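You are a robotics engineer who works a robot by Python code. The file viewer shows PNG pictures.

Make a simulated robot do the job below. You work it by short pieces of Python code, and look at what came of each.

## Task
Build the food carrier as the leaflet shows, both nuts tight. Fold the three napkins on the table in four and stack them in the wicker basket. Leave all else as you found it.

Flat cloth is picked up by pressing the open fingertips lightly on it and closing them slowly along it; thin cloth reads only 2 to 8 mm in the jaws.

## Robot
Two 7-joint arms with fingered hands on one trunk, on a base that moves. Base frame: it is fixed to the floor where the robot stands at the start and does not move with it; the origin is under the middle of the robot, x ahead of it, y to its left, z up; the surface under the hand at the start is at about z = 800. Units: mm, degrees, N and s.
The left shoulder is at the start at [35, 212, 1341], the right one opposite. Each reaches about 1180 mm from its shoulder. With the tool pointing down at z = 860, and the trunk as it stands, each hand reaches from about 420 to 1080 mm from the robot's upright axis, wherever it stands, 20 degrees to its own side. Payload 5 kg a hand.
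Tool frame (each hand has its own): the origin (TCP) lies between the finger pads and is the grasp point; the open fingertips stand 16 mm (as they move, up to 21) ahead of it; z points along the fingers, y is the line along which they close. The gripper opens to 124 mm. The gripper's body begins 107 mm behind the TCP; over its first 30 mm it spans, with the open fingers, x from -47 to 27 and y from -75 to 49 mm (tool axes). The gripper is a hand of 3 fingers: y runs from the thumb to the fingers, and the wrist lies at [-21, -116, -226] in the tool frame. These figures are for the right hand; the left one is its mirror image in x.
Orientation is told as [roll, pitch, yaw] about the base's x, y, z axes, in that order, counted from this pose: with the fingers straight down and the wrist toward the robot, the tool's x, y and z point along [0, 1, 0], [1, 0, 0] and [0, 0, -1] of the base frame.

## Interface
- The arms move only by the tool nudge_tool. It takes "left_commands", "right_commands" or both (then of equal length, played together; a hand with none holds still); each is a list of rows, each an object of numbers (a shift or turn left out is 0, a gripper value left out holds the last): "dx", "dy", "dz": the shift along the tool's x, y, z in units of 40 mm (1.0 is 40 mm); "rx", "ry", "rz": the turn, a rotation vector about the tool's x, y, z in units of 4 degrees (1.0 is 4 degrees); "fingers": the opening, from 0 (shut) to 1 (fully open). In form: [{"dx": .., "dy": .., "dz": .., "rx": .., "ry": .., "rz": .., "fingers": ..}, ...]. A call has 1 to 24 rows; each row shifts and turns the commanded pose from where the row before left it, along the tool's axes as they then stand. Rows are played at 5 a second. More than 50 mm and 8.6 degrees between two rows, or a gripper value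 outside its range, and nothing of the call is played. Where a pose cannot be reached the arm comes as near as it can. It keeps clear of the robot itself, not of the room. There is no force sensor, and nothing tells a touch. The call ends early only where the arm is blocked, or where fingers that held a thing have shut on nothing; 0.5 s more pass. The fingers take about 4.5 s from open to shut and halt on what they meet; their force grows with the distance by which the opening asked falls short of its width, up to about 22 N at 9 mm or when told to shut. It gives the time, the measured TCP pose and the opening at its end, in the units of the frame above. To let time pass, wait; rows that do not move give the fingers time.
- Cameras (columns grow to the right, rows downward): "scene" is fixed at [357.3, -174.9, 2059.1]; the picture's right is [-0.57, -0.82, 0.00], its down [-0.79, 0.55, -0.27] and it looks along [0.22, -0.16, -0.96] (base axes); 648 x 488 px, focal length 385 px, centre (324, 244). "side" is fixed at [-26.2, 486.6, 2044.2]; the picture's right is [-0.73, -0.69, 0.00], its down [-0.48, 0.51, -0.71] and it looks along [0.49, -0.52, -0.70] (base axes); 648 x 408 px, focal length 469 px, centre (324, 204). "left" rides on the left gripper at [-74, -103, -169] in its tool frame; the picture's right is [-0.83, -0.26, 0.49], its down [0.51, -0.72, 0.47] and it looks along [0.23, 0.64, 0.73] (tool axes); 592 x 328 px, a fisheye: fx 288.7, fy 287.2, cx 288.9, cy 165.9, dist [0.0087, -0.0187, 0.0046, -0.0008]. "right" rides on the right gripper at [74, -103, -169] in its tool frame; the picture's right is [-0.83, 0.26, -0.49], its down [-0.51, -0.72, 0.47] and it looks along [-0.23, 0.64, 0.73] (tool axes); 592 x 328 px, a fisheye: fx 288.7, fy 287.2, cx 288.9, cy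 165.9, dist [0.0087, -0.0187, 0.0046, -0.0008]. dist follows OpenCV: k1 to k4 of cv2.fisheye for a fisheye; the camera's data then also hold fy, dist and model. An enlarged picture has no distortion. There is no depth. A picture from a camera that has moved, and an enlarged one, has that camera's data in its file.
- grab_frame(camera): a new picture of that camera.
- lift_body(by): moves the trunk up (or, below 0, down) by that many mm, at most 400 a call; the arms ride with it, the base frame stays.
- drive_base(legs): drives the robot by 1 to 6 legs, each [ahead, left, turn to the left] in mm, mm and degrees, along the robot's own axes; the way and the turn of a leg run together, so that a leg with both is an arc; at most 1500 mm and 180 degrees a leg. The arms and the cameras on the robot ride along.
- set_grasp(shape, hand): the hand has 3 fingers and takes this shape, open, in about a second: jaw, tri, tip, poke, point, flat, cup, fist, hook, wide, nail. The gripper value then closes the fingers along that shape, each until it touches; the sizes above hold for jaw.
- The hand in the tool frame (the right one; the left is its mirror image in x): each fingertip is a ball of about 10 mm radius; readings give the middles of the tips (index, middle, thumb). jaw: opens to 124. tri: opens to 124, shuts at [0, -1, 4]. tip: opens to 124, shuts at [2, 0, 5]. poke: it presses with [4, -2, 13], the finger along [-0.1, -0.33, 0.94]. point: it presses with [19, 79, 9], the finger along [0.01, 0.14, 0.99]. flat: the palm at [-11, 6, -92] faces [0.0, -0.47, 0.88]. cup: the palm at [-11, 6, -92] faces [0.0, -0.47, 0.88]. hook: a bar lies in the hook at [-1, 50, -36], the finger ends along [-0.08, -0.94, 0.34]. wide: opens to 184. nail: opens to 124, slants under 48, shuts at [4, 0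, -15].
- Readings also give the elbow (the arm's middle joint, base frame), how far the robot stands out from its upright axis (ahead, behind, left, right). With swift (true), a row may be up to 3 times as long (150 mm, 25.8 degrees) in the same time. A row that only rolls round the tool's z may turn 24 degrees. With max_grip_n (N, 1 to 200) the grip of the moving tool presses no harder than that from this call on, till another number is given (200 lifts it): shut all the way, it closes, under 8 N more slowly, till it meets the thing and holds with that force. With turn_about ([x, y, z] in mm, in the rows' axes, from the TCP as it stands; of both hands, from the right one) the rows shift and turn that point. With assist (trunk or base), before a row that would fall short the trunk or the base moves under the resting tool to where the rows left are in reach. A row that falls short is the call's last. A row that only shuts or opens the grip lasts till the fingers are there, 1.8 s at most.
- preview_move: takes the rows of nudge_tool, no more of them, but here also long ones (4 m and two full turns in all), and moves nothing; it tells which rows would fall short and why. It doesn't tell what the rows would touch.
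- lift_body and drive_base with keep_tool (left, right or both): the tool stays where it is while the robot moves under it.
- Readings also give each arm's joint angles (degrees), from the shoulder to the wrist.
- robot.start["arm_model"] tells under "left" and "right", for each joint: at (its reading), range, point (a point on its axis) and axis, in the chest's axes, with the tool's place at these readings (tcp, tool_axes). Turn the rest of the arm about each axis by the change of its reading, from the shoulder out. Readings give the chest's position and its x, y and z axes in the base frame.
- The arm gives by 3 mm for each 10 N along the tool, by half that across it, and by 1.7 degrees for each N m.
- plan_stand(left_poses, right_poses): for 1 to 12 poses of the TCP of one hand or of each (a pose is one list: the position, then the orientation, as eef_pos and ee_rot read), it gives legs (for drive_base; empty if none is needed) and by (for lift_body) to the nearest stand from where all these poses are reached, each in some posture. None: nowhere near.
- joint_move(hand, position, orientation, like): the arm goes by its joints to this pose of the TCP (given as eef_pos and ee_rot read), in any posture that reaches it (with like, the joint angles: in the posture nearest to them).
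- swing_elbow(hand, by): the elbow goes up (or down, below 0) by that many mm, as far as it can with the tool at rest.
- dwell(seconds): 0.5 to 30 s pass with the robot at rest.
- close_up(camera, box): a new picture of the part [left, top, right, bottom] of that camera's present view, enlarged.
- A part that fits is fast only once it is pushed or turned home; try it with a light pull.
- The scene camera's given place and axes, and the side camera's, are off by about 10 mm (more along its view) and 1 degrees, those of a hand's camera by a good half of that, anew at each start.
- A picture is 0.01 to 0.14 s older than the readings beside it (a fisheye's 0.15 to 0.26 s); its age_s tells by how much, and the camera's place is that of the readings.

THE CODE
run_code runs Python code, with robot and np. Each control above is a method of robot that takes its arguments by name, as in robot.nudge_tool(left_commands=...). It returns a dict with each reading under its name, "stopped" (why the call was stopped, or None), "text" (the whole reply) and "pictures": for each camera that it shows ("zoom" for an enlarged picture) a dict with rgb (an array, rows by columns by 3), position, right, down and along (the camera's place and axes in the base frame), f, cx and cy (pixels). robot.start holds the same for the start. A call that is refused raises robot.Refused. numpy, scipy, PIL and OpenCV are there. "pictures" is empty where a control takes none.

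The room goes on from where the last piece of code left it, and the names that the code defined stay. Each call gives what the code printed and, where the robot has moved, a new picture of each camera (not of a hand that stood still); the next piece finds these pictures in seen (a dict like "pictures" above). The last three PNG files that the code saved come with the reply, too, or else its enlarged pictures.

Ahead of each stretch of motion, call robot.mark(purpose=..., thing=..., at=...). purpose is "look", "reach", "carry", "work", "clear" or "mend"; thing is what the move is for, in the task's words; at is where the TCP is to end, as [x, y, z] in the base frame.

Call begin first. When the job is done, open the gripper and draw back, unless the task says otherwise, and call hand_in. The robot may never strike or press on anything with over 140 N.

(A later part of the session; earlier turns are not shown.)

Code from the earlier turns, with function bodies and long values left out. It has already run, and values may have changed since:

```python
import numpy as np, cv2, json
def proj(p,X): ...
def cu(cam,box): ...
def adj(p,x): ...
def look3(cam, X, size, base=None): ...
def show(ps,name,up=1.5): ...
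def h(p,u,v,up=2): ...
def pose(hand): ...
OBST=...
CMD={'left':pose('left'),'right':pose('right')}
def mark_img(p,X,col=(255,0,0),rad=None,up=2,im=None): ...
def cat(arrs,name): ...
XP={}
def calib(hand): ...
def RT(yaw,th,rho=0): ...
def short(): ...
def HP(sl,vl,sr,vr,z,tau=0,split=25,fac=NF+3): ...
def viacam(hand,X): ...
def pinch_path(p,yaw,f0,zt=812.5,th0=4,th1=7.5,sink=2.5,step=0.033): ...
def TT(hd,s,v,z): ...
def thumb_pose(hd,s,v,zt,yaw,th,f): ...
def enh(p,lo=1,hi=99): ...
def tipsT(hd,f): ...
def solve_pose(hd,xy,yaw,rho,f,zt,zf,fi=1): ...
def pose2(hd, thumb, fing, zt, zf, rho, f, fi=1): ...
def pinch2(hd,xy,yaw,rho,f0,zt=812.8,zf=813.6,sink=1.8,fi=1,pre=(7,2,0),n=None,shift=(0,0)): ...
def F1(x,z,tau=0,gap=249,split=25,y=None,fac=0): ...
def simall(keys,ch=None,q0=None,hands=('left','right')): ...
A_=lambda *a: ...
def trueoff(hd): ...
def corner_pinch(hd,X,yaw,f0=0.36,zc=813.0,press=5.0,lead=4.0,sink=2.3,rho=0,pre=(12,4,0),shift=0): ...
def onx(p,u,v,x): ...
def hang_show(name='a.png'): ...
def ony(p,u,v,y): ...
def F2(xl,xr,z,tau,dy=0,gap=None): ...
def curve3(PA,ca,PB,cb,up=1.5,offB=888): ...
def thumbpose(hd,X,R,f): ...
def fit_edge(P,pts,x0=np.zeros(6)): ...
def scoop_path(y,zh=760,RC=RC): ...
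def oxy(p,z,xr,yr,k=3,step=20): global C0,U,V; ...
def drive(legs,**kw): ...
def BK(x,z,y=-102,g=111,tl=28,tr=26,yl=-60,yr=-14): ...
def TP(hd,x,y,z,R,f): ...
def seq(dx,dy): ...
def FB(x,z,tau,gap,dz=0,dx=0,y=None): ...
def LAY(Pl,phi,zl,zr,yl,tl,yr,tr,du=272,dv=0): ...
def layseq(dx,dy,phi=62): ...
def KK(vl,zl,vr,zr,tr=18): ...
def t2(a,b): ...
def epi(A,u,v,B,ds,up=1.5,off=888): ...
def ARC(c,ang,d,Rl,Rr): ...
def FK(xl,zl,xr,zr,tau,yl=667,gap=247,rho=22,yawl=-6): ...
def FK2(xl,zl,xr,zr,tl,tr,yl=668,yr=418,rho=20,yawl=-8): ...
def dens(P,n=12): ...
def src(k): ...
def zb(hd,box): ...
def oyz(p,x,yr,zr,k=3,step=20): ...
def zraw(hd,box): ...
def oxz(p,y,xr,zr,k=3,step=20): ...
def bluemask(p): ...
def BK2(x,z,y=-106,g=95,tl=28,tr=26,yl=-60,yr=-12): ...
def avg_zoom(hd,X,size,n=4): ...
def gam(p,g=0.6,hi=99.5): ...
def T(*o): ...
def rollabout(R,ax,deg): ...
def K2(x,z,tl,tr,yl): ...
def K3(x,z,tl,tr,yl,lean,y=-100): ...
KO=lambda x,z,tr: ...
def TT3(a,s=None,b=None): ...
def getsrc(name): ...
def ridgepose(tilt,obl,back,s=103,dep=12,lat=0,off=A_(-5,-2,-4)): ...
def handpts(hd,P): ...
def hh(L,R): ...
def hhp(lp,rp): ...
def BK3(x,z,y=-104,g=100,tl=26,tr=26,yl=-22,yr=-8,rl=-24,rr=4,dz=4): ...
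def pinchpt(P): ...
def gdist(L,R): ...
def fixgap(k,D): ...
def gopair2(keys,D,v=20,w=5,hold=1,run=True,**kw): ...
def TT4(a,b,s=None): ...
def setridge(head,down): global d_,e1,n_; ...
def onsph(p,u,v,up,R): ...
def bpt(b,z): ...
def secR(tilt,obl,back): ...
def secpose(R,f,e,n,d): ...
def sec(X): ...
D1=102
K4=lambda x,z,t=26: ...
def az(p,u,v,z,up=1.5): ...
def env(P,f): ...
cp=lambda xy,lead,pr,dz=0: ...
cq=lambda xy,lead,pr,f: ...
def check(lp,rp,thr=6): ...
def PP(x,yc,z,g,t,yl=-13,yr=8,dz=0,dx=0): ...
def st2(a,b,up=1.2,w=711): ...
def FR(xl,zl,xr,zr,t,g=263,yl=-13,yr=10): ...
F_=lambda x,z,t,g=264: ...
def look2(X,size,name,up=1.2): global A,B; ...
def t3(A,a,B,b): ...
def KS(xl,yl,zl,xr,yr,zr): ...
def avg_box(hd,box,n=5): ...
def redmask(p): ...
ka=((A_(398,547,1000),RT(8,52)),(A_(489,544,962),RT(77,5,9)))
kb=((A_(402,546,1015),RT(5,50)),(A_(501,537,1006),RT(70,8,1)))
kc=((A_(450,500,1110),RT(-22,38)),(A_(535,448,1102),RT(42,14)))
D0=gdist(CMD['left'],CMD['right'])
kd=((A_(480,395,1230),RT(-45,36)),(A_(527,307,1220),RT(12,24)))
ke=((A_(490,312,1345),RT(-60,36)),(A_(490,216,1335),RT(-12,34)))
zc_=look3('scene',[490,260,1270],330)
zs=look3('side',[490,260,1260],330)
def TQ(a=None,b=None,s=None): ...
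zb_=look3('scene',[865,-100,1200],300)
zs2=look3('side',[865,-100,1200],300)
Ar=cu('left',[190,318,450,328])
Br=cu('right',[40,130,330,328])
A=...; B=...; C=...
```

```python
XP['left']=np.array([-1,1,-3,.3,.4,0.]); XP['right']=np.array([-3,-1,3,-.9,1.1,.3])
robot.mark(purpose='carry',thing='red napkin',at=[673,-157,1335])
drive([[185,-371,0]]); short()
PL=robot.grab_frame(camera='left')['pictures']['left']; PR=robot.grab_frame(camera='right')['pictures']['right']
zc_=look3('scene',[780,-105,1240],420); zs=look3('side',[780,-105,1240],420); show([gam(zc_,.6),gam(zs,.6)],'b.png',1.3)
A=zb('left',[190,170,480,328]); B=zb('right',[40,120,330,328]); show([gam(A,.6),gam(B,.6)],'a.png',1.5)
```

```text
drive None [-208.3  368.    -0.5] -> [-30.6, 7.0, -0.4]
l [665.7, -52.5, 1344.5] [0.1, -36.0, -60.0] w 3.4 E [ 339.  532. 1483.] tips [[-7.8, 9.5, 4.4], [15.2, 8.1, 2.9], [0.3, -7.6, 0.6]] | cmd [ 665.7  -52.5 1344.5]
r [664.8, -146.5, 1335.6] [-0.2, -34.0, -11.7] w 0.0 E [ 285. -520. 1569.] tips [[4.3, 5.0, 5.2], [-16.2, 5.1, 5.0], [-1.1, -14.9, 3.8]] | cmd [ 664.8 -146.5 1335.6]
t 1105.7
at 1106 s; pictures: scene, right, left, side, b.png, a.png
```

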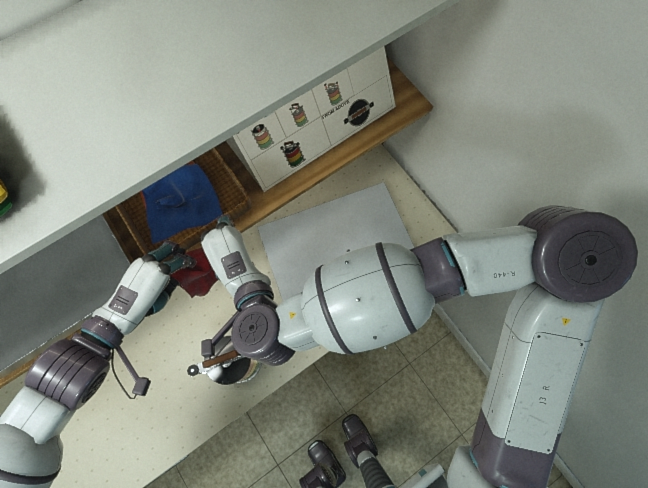

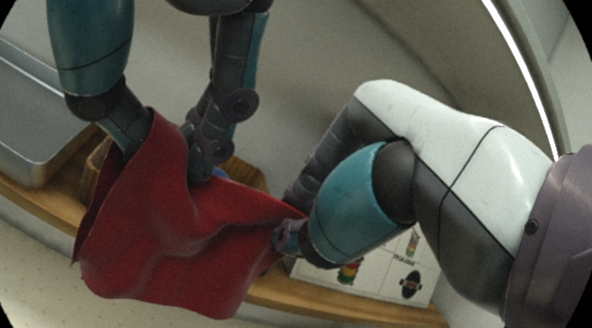

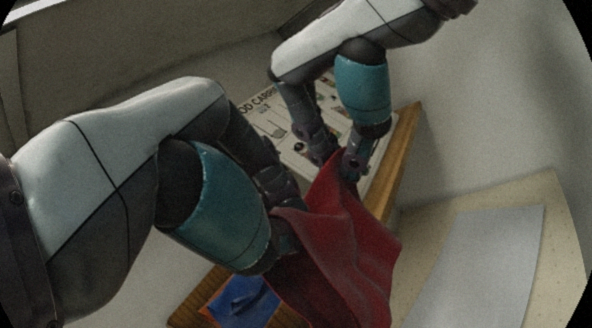

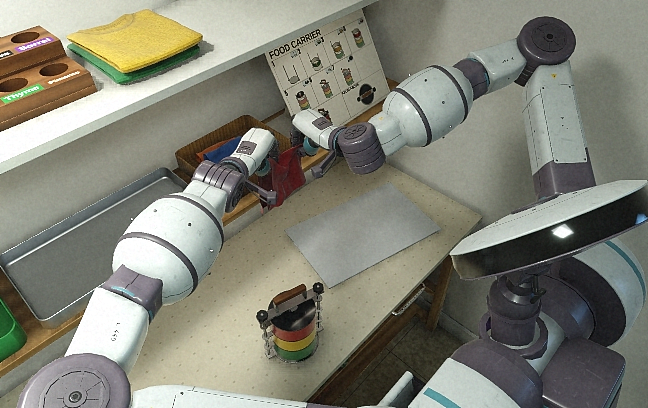

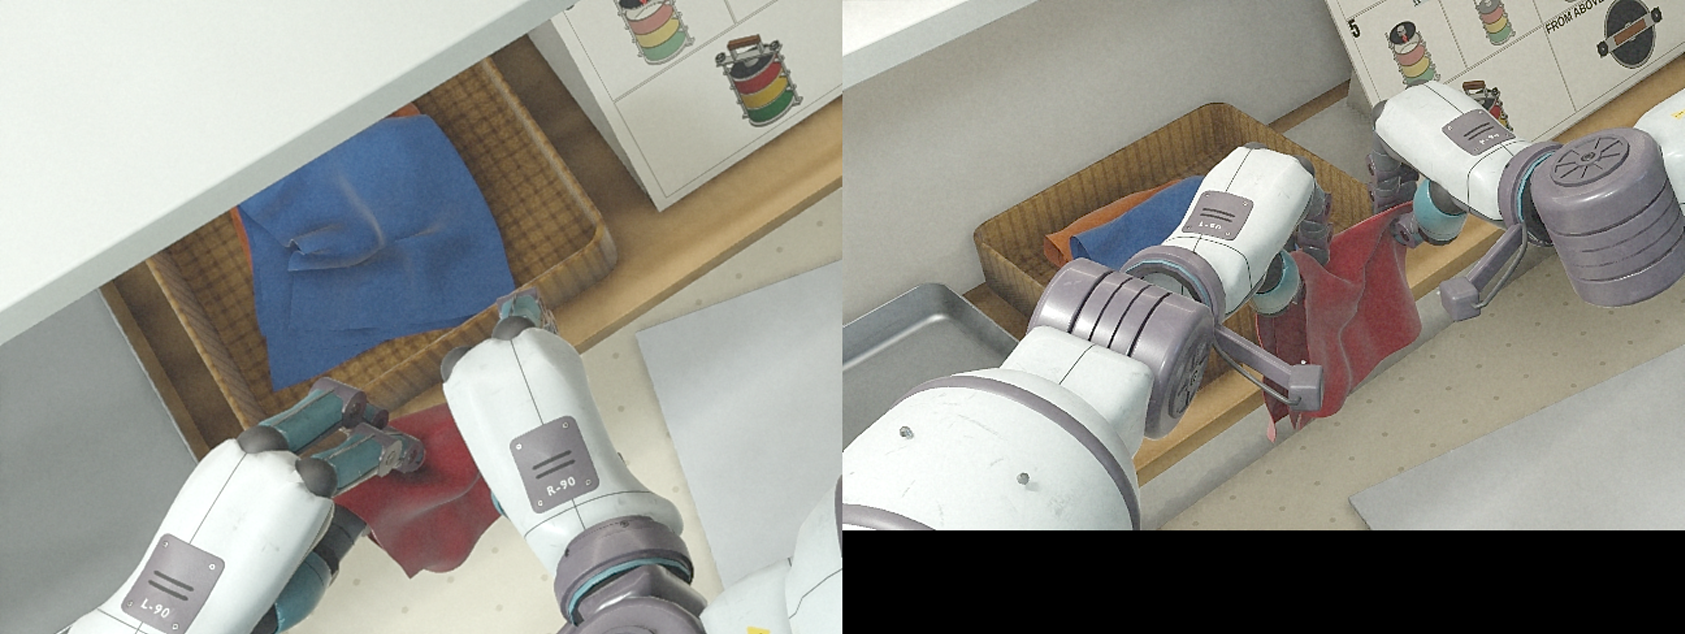

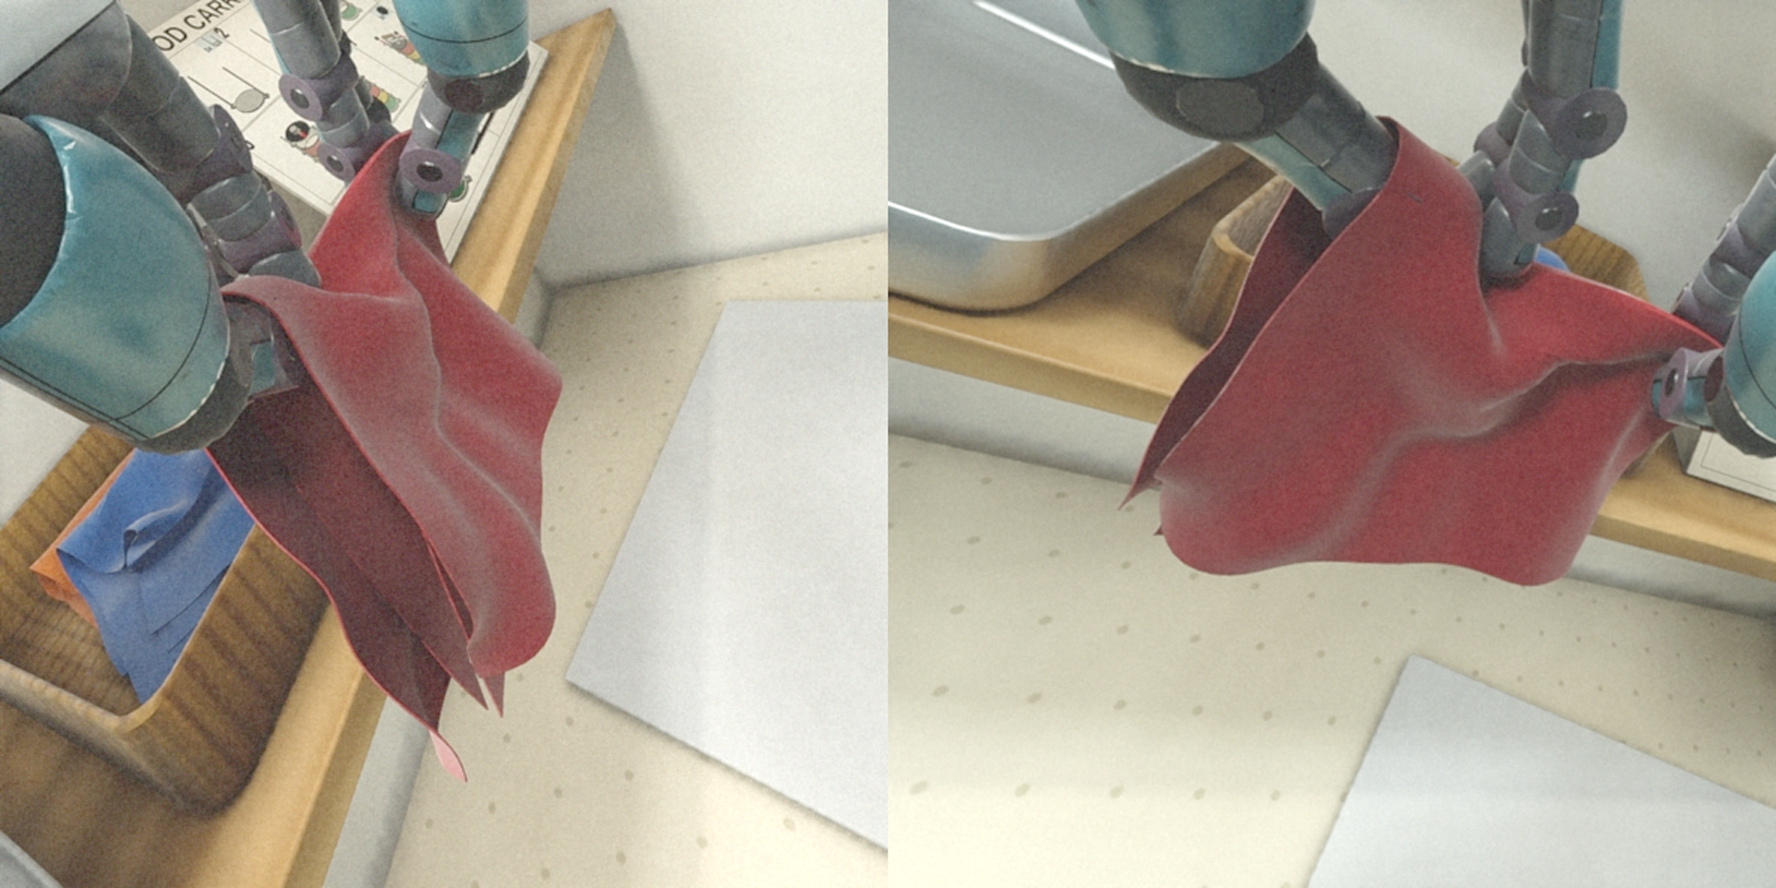

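```python
def KB(xl,xr,z,t,y=-109,g=95,yl=-60,yr=-12,dz=8): return fixgap(((A_(xl,y+g/2,z),RT(yl,t)),(A_(xr,y-g/2,z-dz),RT(yr,t-2))),D1)
D1=gdist(CMD['left'],CMD['right']); print(D1)
keys1=[KB(705,700,1384,41),KB(783,770,1386,43),KB(799,784,1352,40)]
keys2=[KB(824,814,1320,36),KB(856,852,1289,32),KB(887,891,1263,29),KB(913,922,1243,27)]
simall([('k%d'%i,k) for i,k in enumerate(keys1+keys2)])
gopair2(keys1+keys2,D1,v=16,w=5,run=False)
print([k[0][0].round() for k in keys1+keys2]); print(OBST)
```

```text
96.40381426049662
l k0      err   0 clr   72 upshelf @1/2 mg  35 j4 q [125, 44, -100, 105, 103, -13, 2] E [357, 519, 1463]
l k1      err   0 clr   59 upshelf @1/3 mg  42 j4 q [114, 39, -86, 92, 115, -19, -18] E [397, 487, 1402]
l k2      err   0 clr   81 upshelf @0/1 mg  48 j5 q [112, 38, -87, 89, 115, -22, -20] E [406, 476, 1390]
l k3      err   0 clr   89 upshelf @0/2 mg  47 j5 q [110, 35, -87, 84, 116, -26, -24] E [420, 456, 1380]
l k4      err   0 clr   94 wallB   @1/2 mg  46 j5 q [109, 31, -86, 77, 118, -30, -28] E [436, 428, 1370]
l k5      err   0 clr   60 wallB   @1/2 mg  44 j5 q [107, 27, -85, 69, 119, -35, -33] E [450, 398, 1359]
l k6      err   0 clr   32 wallB   @0/1 mg  43 j5 q [106, 23, -84, 61, 120, -38, -37] E [461, 369, 1350]
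r k0      err   0 clr   90 upshelf @1/2 mg  17 j4 q [147, 44, -120, 125, 37, -78, 102] E [283, -520, 1574]
r k1      err   0 clr   84 upshelf @1/3 mg  21 j4 q [144, 40, -121, 115, 33, -73, 101] E [310, -498, 1567]
r k2      err   0 clr  115 upshelf @0/1 mg  25 j3 q [141, 40, -121, 113, 34, -71, 102] E [323, -493, 1555]
r k3      err   0 clr   95 leaf2   @1/2 mg  25 j3 q [139, 38, -122, 108, 37, -67, 100] E [342, -480, 1543]
r k4      err   0 clr   78 leaf2   @1/2 mg  25 j3 q [135, 35, -122, 100, 40, -62, 97] E [363, -461, 1530]
r k5      err   0 clr   75 leaf2   @1/2 mg  24 j3 q [132, 32, -122, 92, 44, -58, 94] E [384, -440, 1515]
r k6      err   0 clr   51 wallB   @0/1 mg  24 j3 q [130, 29, -122, 85, 46, -54, 91] E [401, -421, 1502]
rows 23 hands (24, 'fing', 'body')
L err   0 clr   32 wallB   @22/23 mg  33 j4 q [106, 23, -84, 61, 120, -38, -37] E [461, 369, 1349]
R err   0 clr   51 wallB   @22/23 mg  15 j4 q [130, 29, -122, 85, 46, -54, 91] E [401, -421, 1501]
[array([ 705.,  -62., 1384.]), array([ 783.,  -63., 1386.]), array([ 799.,  -63., 1352.]), array([ 824.,  -63., 1320.]), array([ 856.,  -63., 1289.]), array([ 887.,  -63., 1263.]), array([ 913.,  -63., 1243.])]
{'shelf': ([728, -790, 1157], [1000, 1500, 1180]), 'upshelf': ([676, -790, 1598], [1000, 1500, 1620]), 'wallR': ([-2000, -1500, 0], [2000, -792, 2500]), 'wallB': ([975, -2000, 0], [2000, 2000, 2500]), 'table': ([376, -790, 700], [975, 1500, 803]), 'basket': ([746, -240, 1178], [988, 30, 1229]), 'tray': ([738, 65, 1178], [985, 600, 1218]), 'handle': ([500, 0, 998], [540, 98, 1043]), 'nutL': ([522, 110, 800], [558, 146, 1014]), 'nutR': ([480, -50, 800], [516, -15, 1014]), 'leaf0': ([770, -700, 1178], [985, -275, 1250]), 'leaf1': ([795, -700, 1178], [985, -275, 1320]), 'leaf2': ([820, -700, 1178], [985, -275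, 1390]), 'leaf3': ([845, -700, 1178], [985, -275, 1460]), 'leaf4': ([870, -700, 1178], [985, -275, 1520]), 'carrier0': ([452, 22, 800], [582, 70, 975]), 'carrier1': ([459, 4, 800], [575, 88, 975]), 'carrier2': ([475, -12, 800], [559, 104, 975]), 'carrier3': ([493, -19, 800], [541, 111, 975]), 'barL': ([518, 80, 800], [552, 125, 1002]), 'barR': ([486, -30, 800], [520, 15, 1002])}
at 1106 s; pictures: scene, side
```

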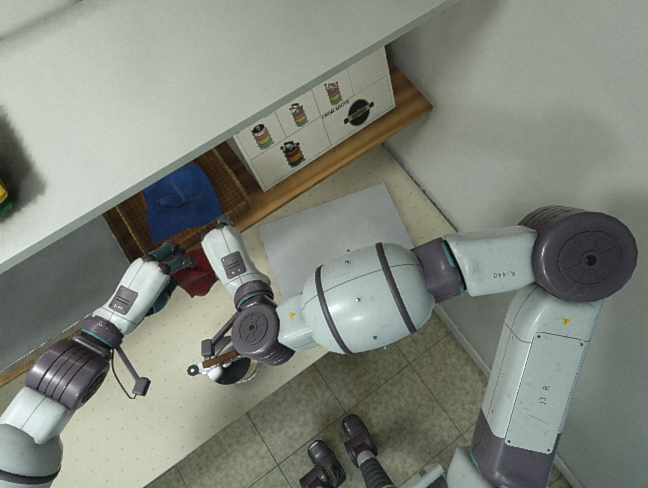

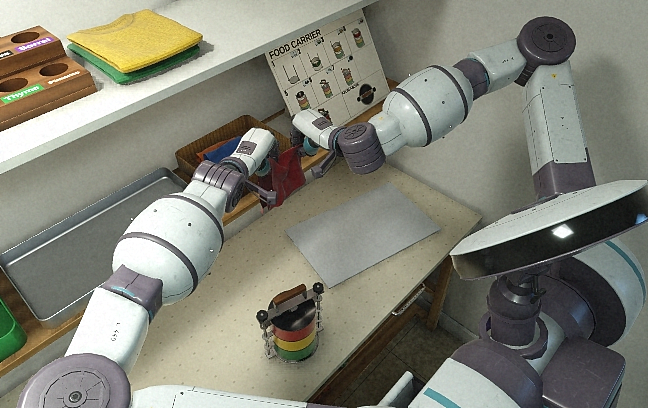

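```python
a=cu('left',[60,0,400,200]); b=cu('right',[250,0,592,200])
pts=np.array([[x,y,1598] for x in (678,780,880,975) for y in range(-500,501,100)],float)
ia=mark_img(dict(PL,rgb=gam(PL,.5)),pts,up=1.5); ib=mark_img(dict(PR,rgb=gam(PR,.5)),pts,up=1.5)
for p,im in((PL,ia),(PR,ib)):
    for X,(u,v) in zip(pts,proj(p,pts)):
        if X[0]==780 and np.isfinite(u+v): cv2.putText(im,'%d'%X[1],(int(u*1.5)+3,int(v*1.5)),0,0.45,(255,255,0),1)
show([ia,ib],'a.png',1); show([gam(a,.5),gam(b,.5)],'b.png',1.4)
```

```text
at 1106 s; pictures: a.png, b.png
```

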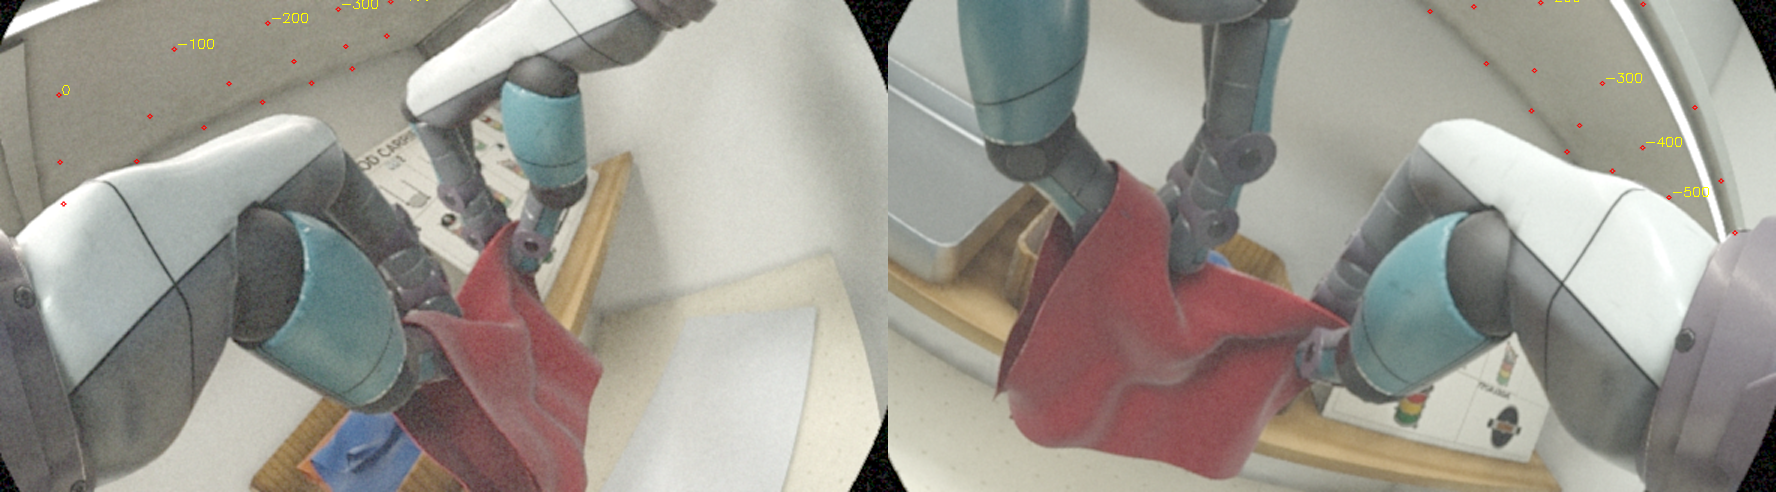

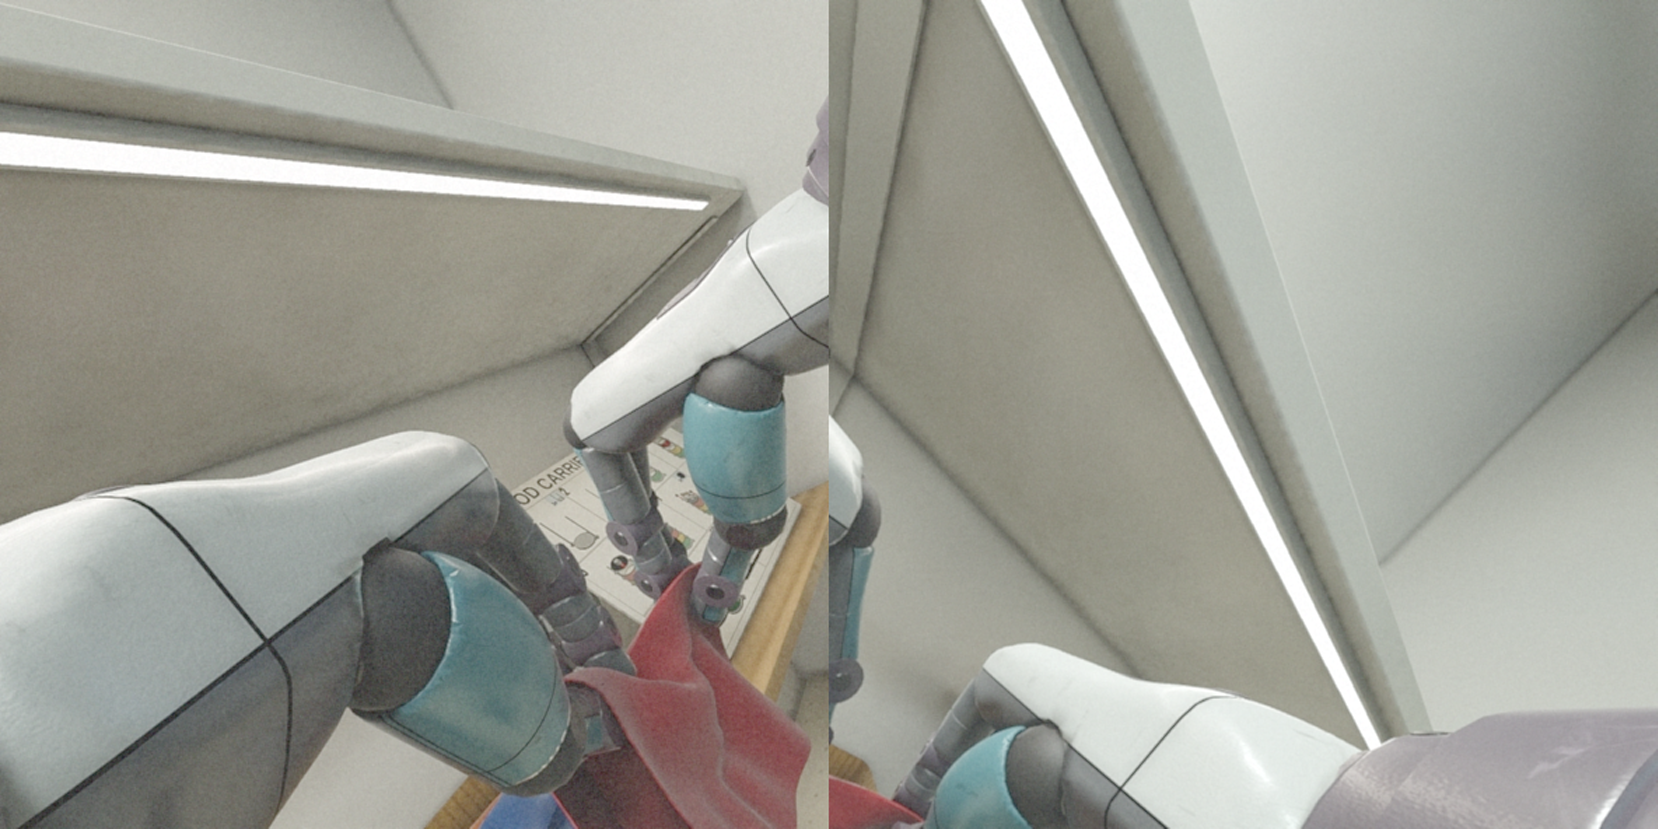

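```python
robot.mark(purpose='carry',thing='red napkin',at=[922,-157,1235])
gopair2(keys1,D1,v=14,w=4,hold=3)
zc_=look3('scene',[800,-105,1230],330); zs=look3('side',[800,-105,1240],330); show([gam(zc_,.6),gam(zs,.6)],'b.png',1.3)
A=zb('left',[190,318,480,328]); B=zb('right',[20,140,300,328]); show([gam(A,.6),gam(B,.6)],'a.png',1.5)
```

```text
rows 14 hands (36, 'fing', 'body')
L err   0 clr   58 upshelf @8/14 mg  33 j4 q [112, 38, -86, 89, 115, -22, -20] E [407, 476, 1389]
R err   0 clr   84 upshelf @7/14 mg  15 j4 q [141, 40, -121, 113, 34, -71, 102] E [323, -493, 1555]
l [798.3, -62.9, 1352.0] [-0.1, -40.3, -59.8] w 1.7 E [ 407.  478. 1387.] tips [[-10.2, 8.0, 3.8], [15.2, 5.5, 3.1], [-0.1, -6.0, 1.9]] | cmd [ 798.7  -63.3 1351.8]
r [783.9, -155.7, 1343.9] [0.2, -37.9, -12.3] w 0.0 E [ 324. -492. 1554.] tips [[4.3, 5.0, 5.2], [-16.2, 5.1, 5.0], [-1.1, -14.9, 3.8]] | cmd [ 784.  -156.5 1344. ]
t 1109.6
at 1113 s; pictures: scene, right, left, side, b.png, a.png
```

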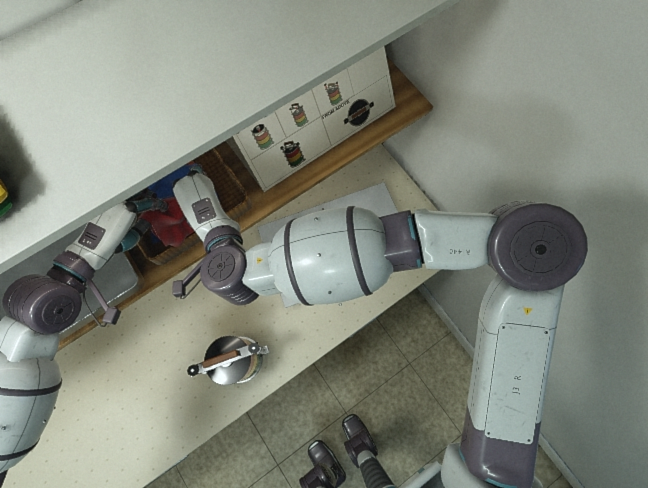

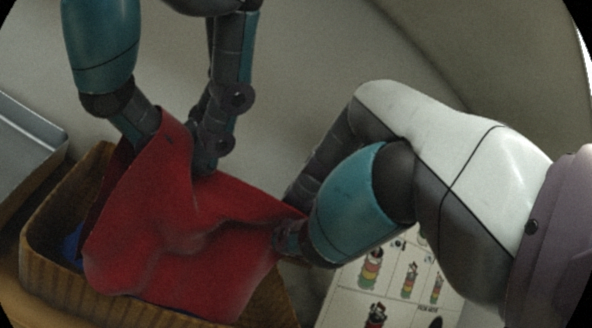

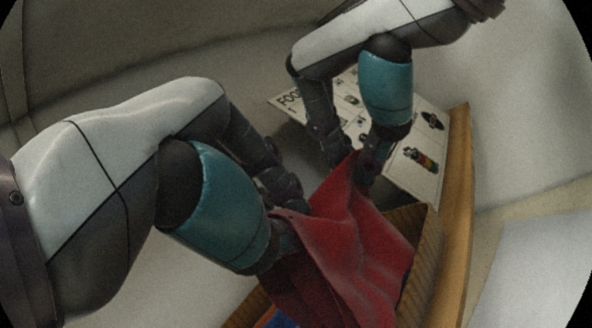

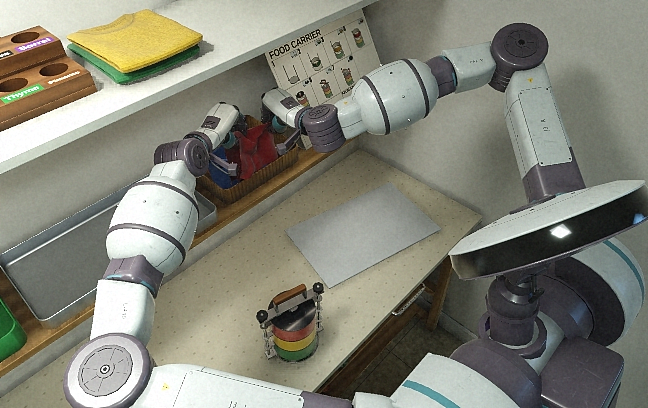

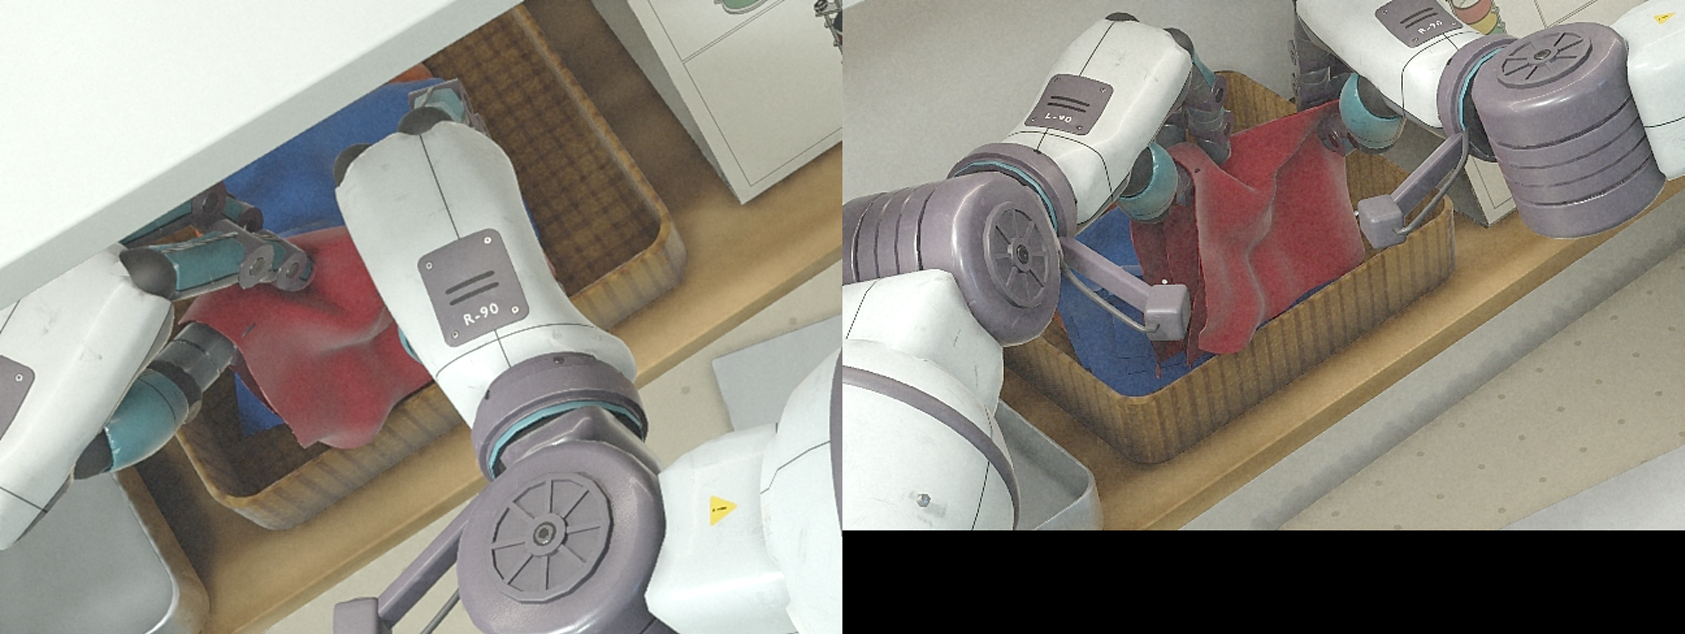

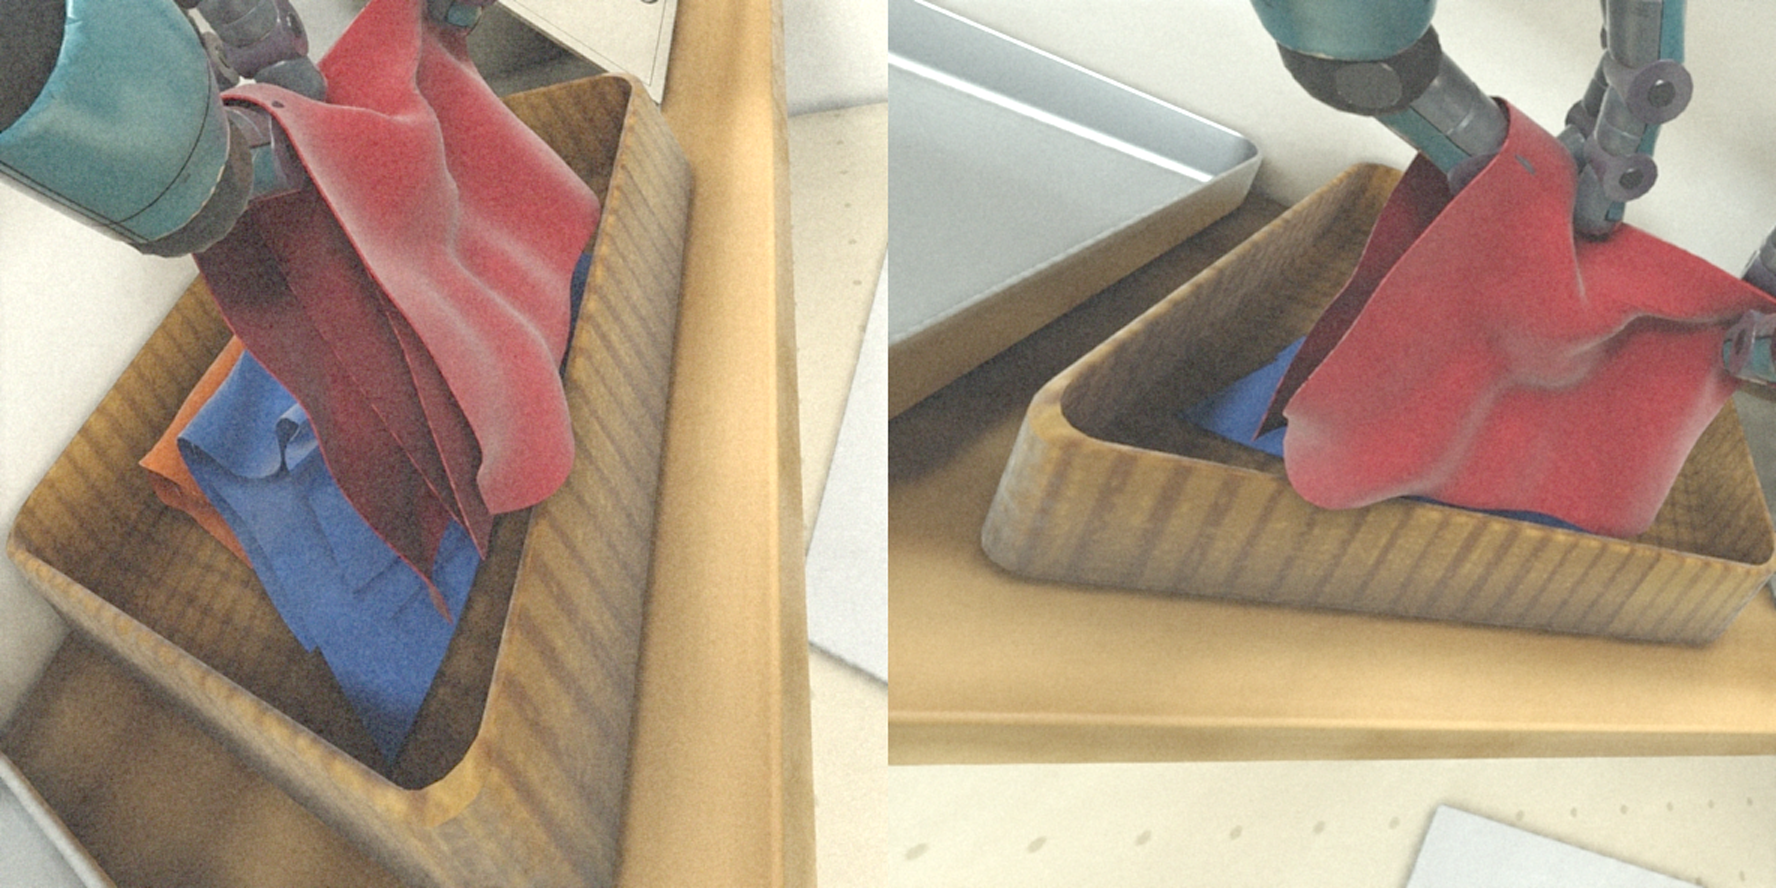

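```python
gp=pose('left')[0]+A_(-5,-2,-6)
TQ((450,625),(1255,438),(1158,377)); TQ((484,560),None,(1188,365)); TQ((482,462),(1285,415)); TQ((573,460),(1335,508),(1232,354))
T(h(A,450,625,1.5),h(zs,1158-842,377,1.3))
# blue's outer corner as a reference
T(h(A,385,775,1.5),h(B,1175-888,418,1.5))
A2=zb('left',[255,215,335,295]); show([gam(A2,.45)],'a.png',1.5)
```

```text
[ 801.2  -17.2 1201.4] [5.7, 3.8, 1.9] d from grip 152
[ 763.4  -15.3 1238.1] [0.6, 0.6] d from grip 122
[ 759.1  -28.1 1260.2] [3.6, 3.6] d from grip 99
[ 760.7  -51.3 1226. ] [6.4, 4.0, 5.3] d from grip 125
[ 776.3   -3.2 1228. ] [1.9, 1.9] d from grip 134
[ 827.1   13.7 1172.9] [3.8, 3.8] d from grip 193
at 1114 s; pictures: a.png
```

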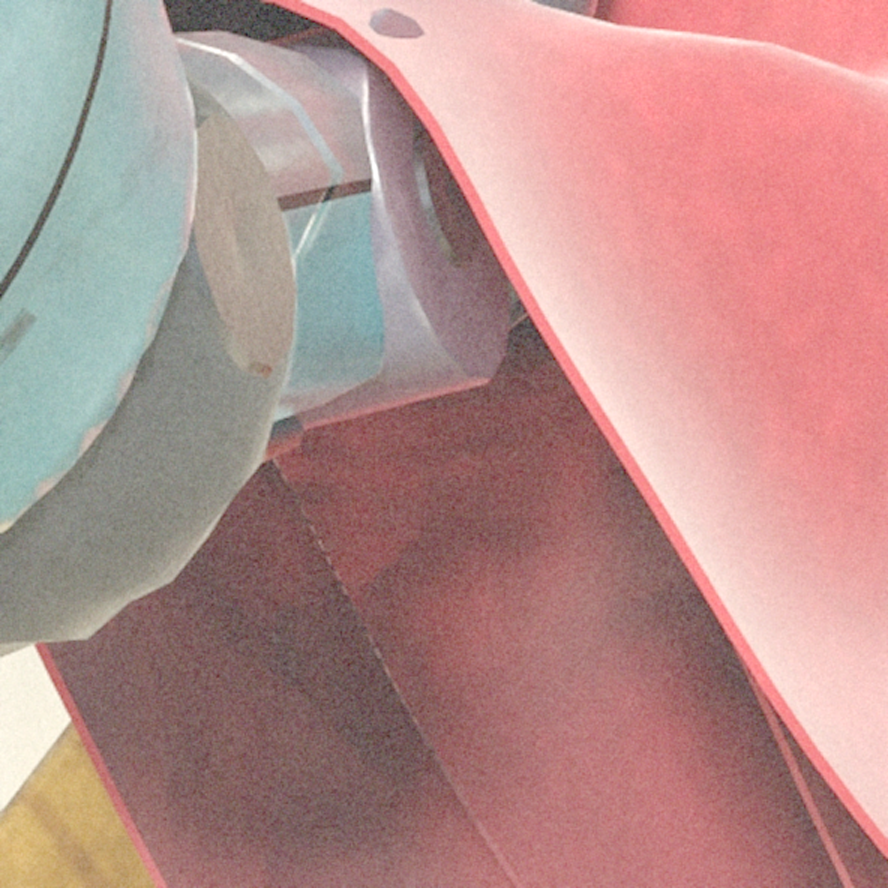

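```python
keys2=[KB(816,806,1326,37),KB(850,846,1292,32),KB(884,887,1265,29),KB(912,920,1245,27)]
gopair2(keys2,D1,v=12,w=4,hold=2)
zc_=look3('scene',[850,-100,1210],300); zs=look3('side',[860,-100,1210],320); show([gam(zc_,.6),gam(zs,.6)],'b.png',1.3)
A=zb('left',[170,318,480,328]); B=zb('right',[20,140,320,328]); show([gam(A,.6),gam(B,.6)],'a.png',1.5)
```

```text
rows 16 hands (24, 'fing', 'body')
L err   0 clr   33 wallB   @15/16 mg  44 j5 q [106, 24, -84, 62, 120, -38, -36] E [461, 370, 1349]
R err   0 clr   53 wallB   @15/16 mg  25 j3 q [130, 30, -122, 86, 47, -55, 91] E [400, -422, 1502]
l [911.0, -62.4, 1245.3] [0.2, -27.2, -60.0] w 1.4 E [ 459.  370. 1348.] tips [[-10.3, 8.3, 5.4], [15.2, 5.5, 3.1], [-0.1, -6.0, 1.9]] | cmd [ 912.1  -63.3 1244.9]
r [919.8, -155.4, 1237.8] [0.0, -25.3, -11.9] w 0.0 E [ 400. -422. 1500.] tips [[4.3, 5.0, 5.2], [-16.2, 5.1, 5.0], [-0.7, -14.3, 4.1]] | cmd [ 920.  -156.5 1237. ]
t 1118.4
at 1119 s; pictures: scene, right, left, side, b.png, a.png
```

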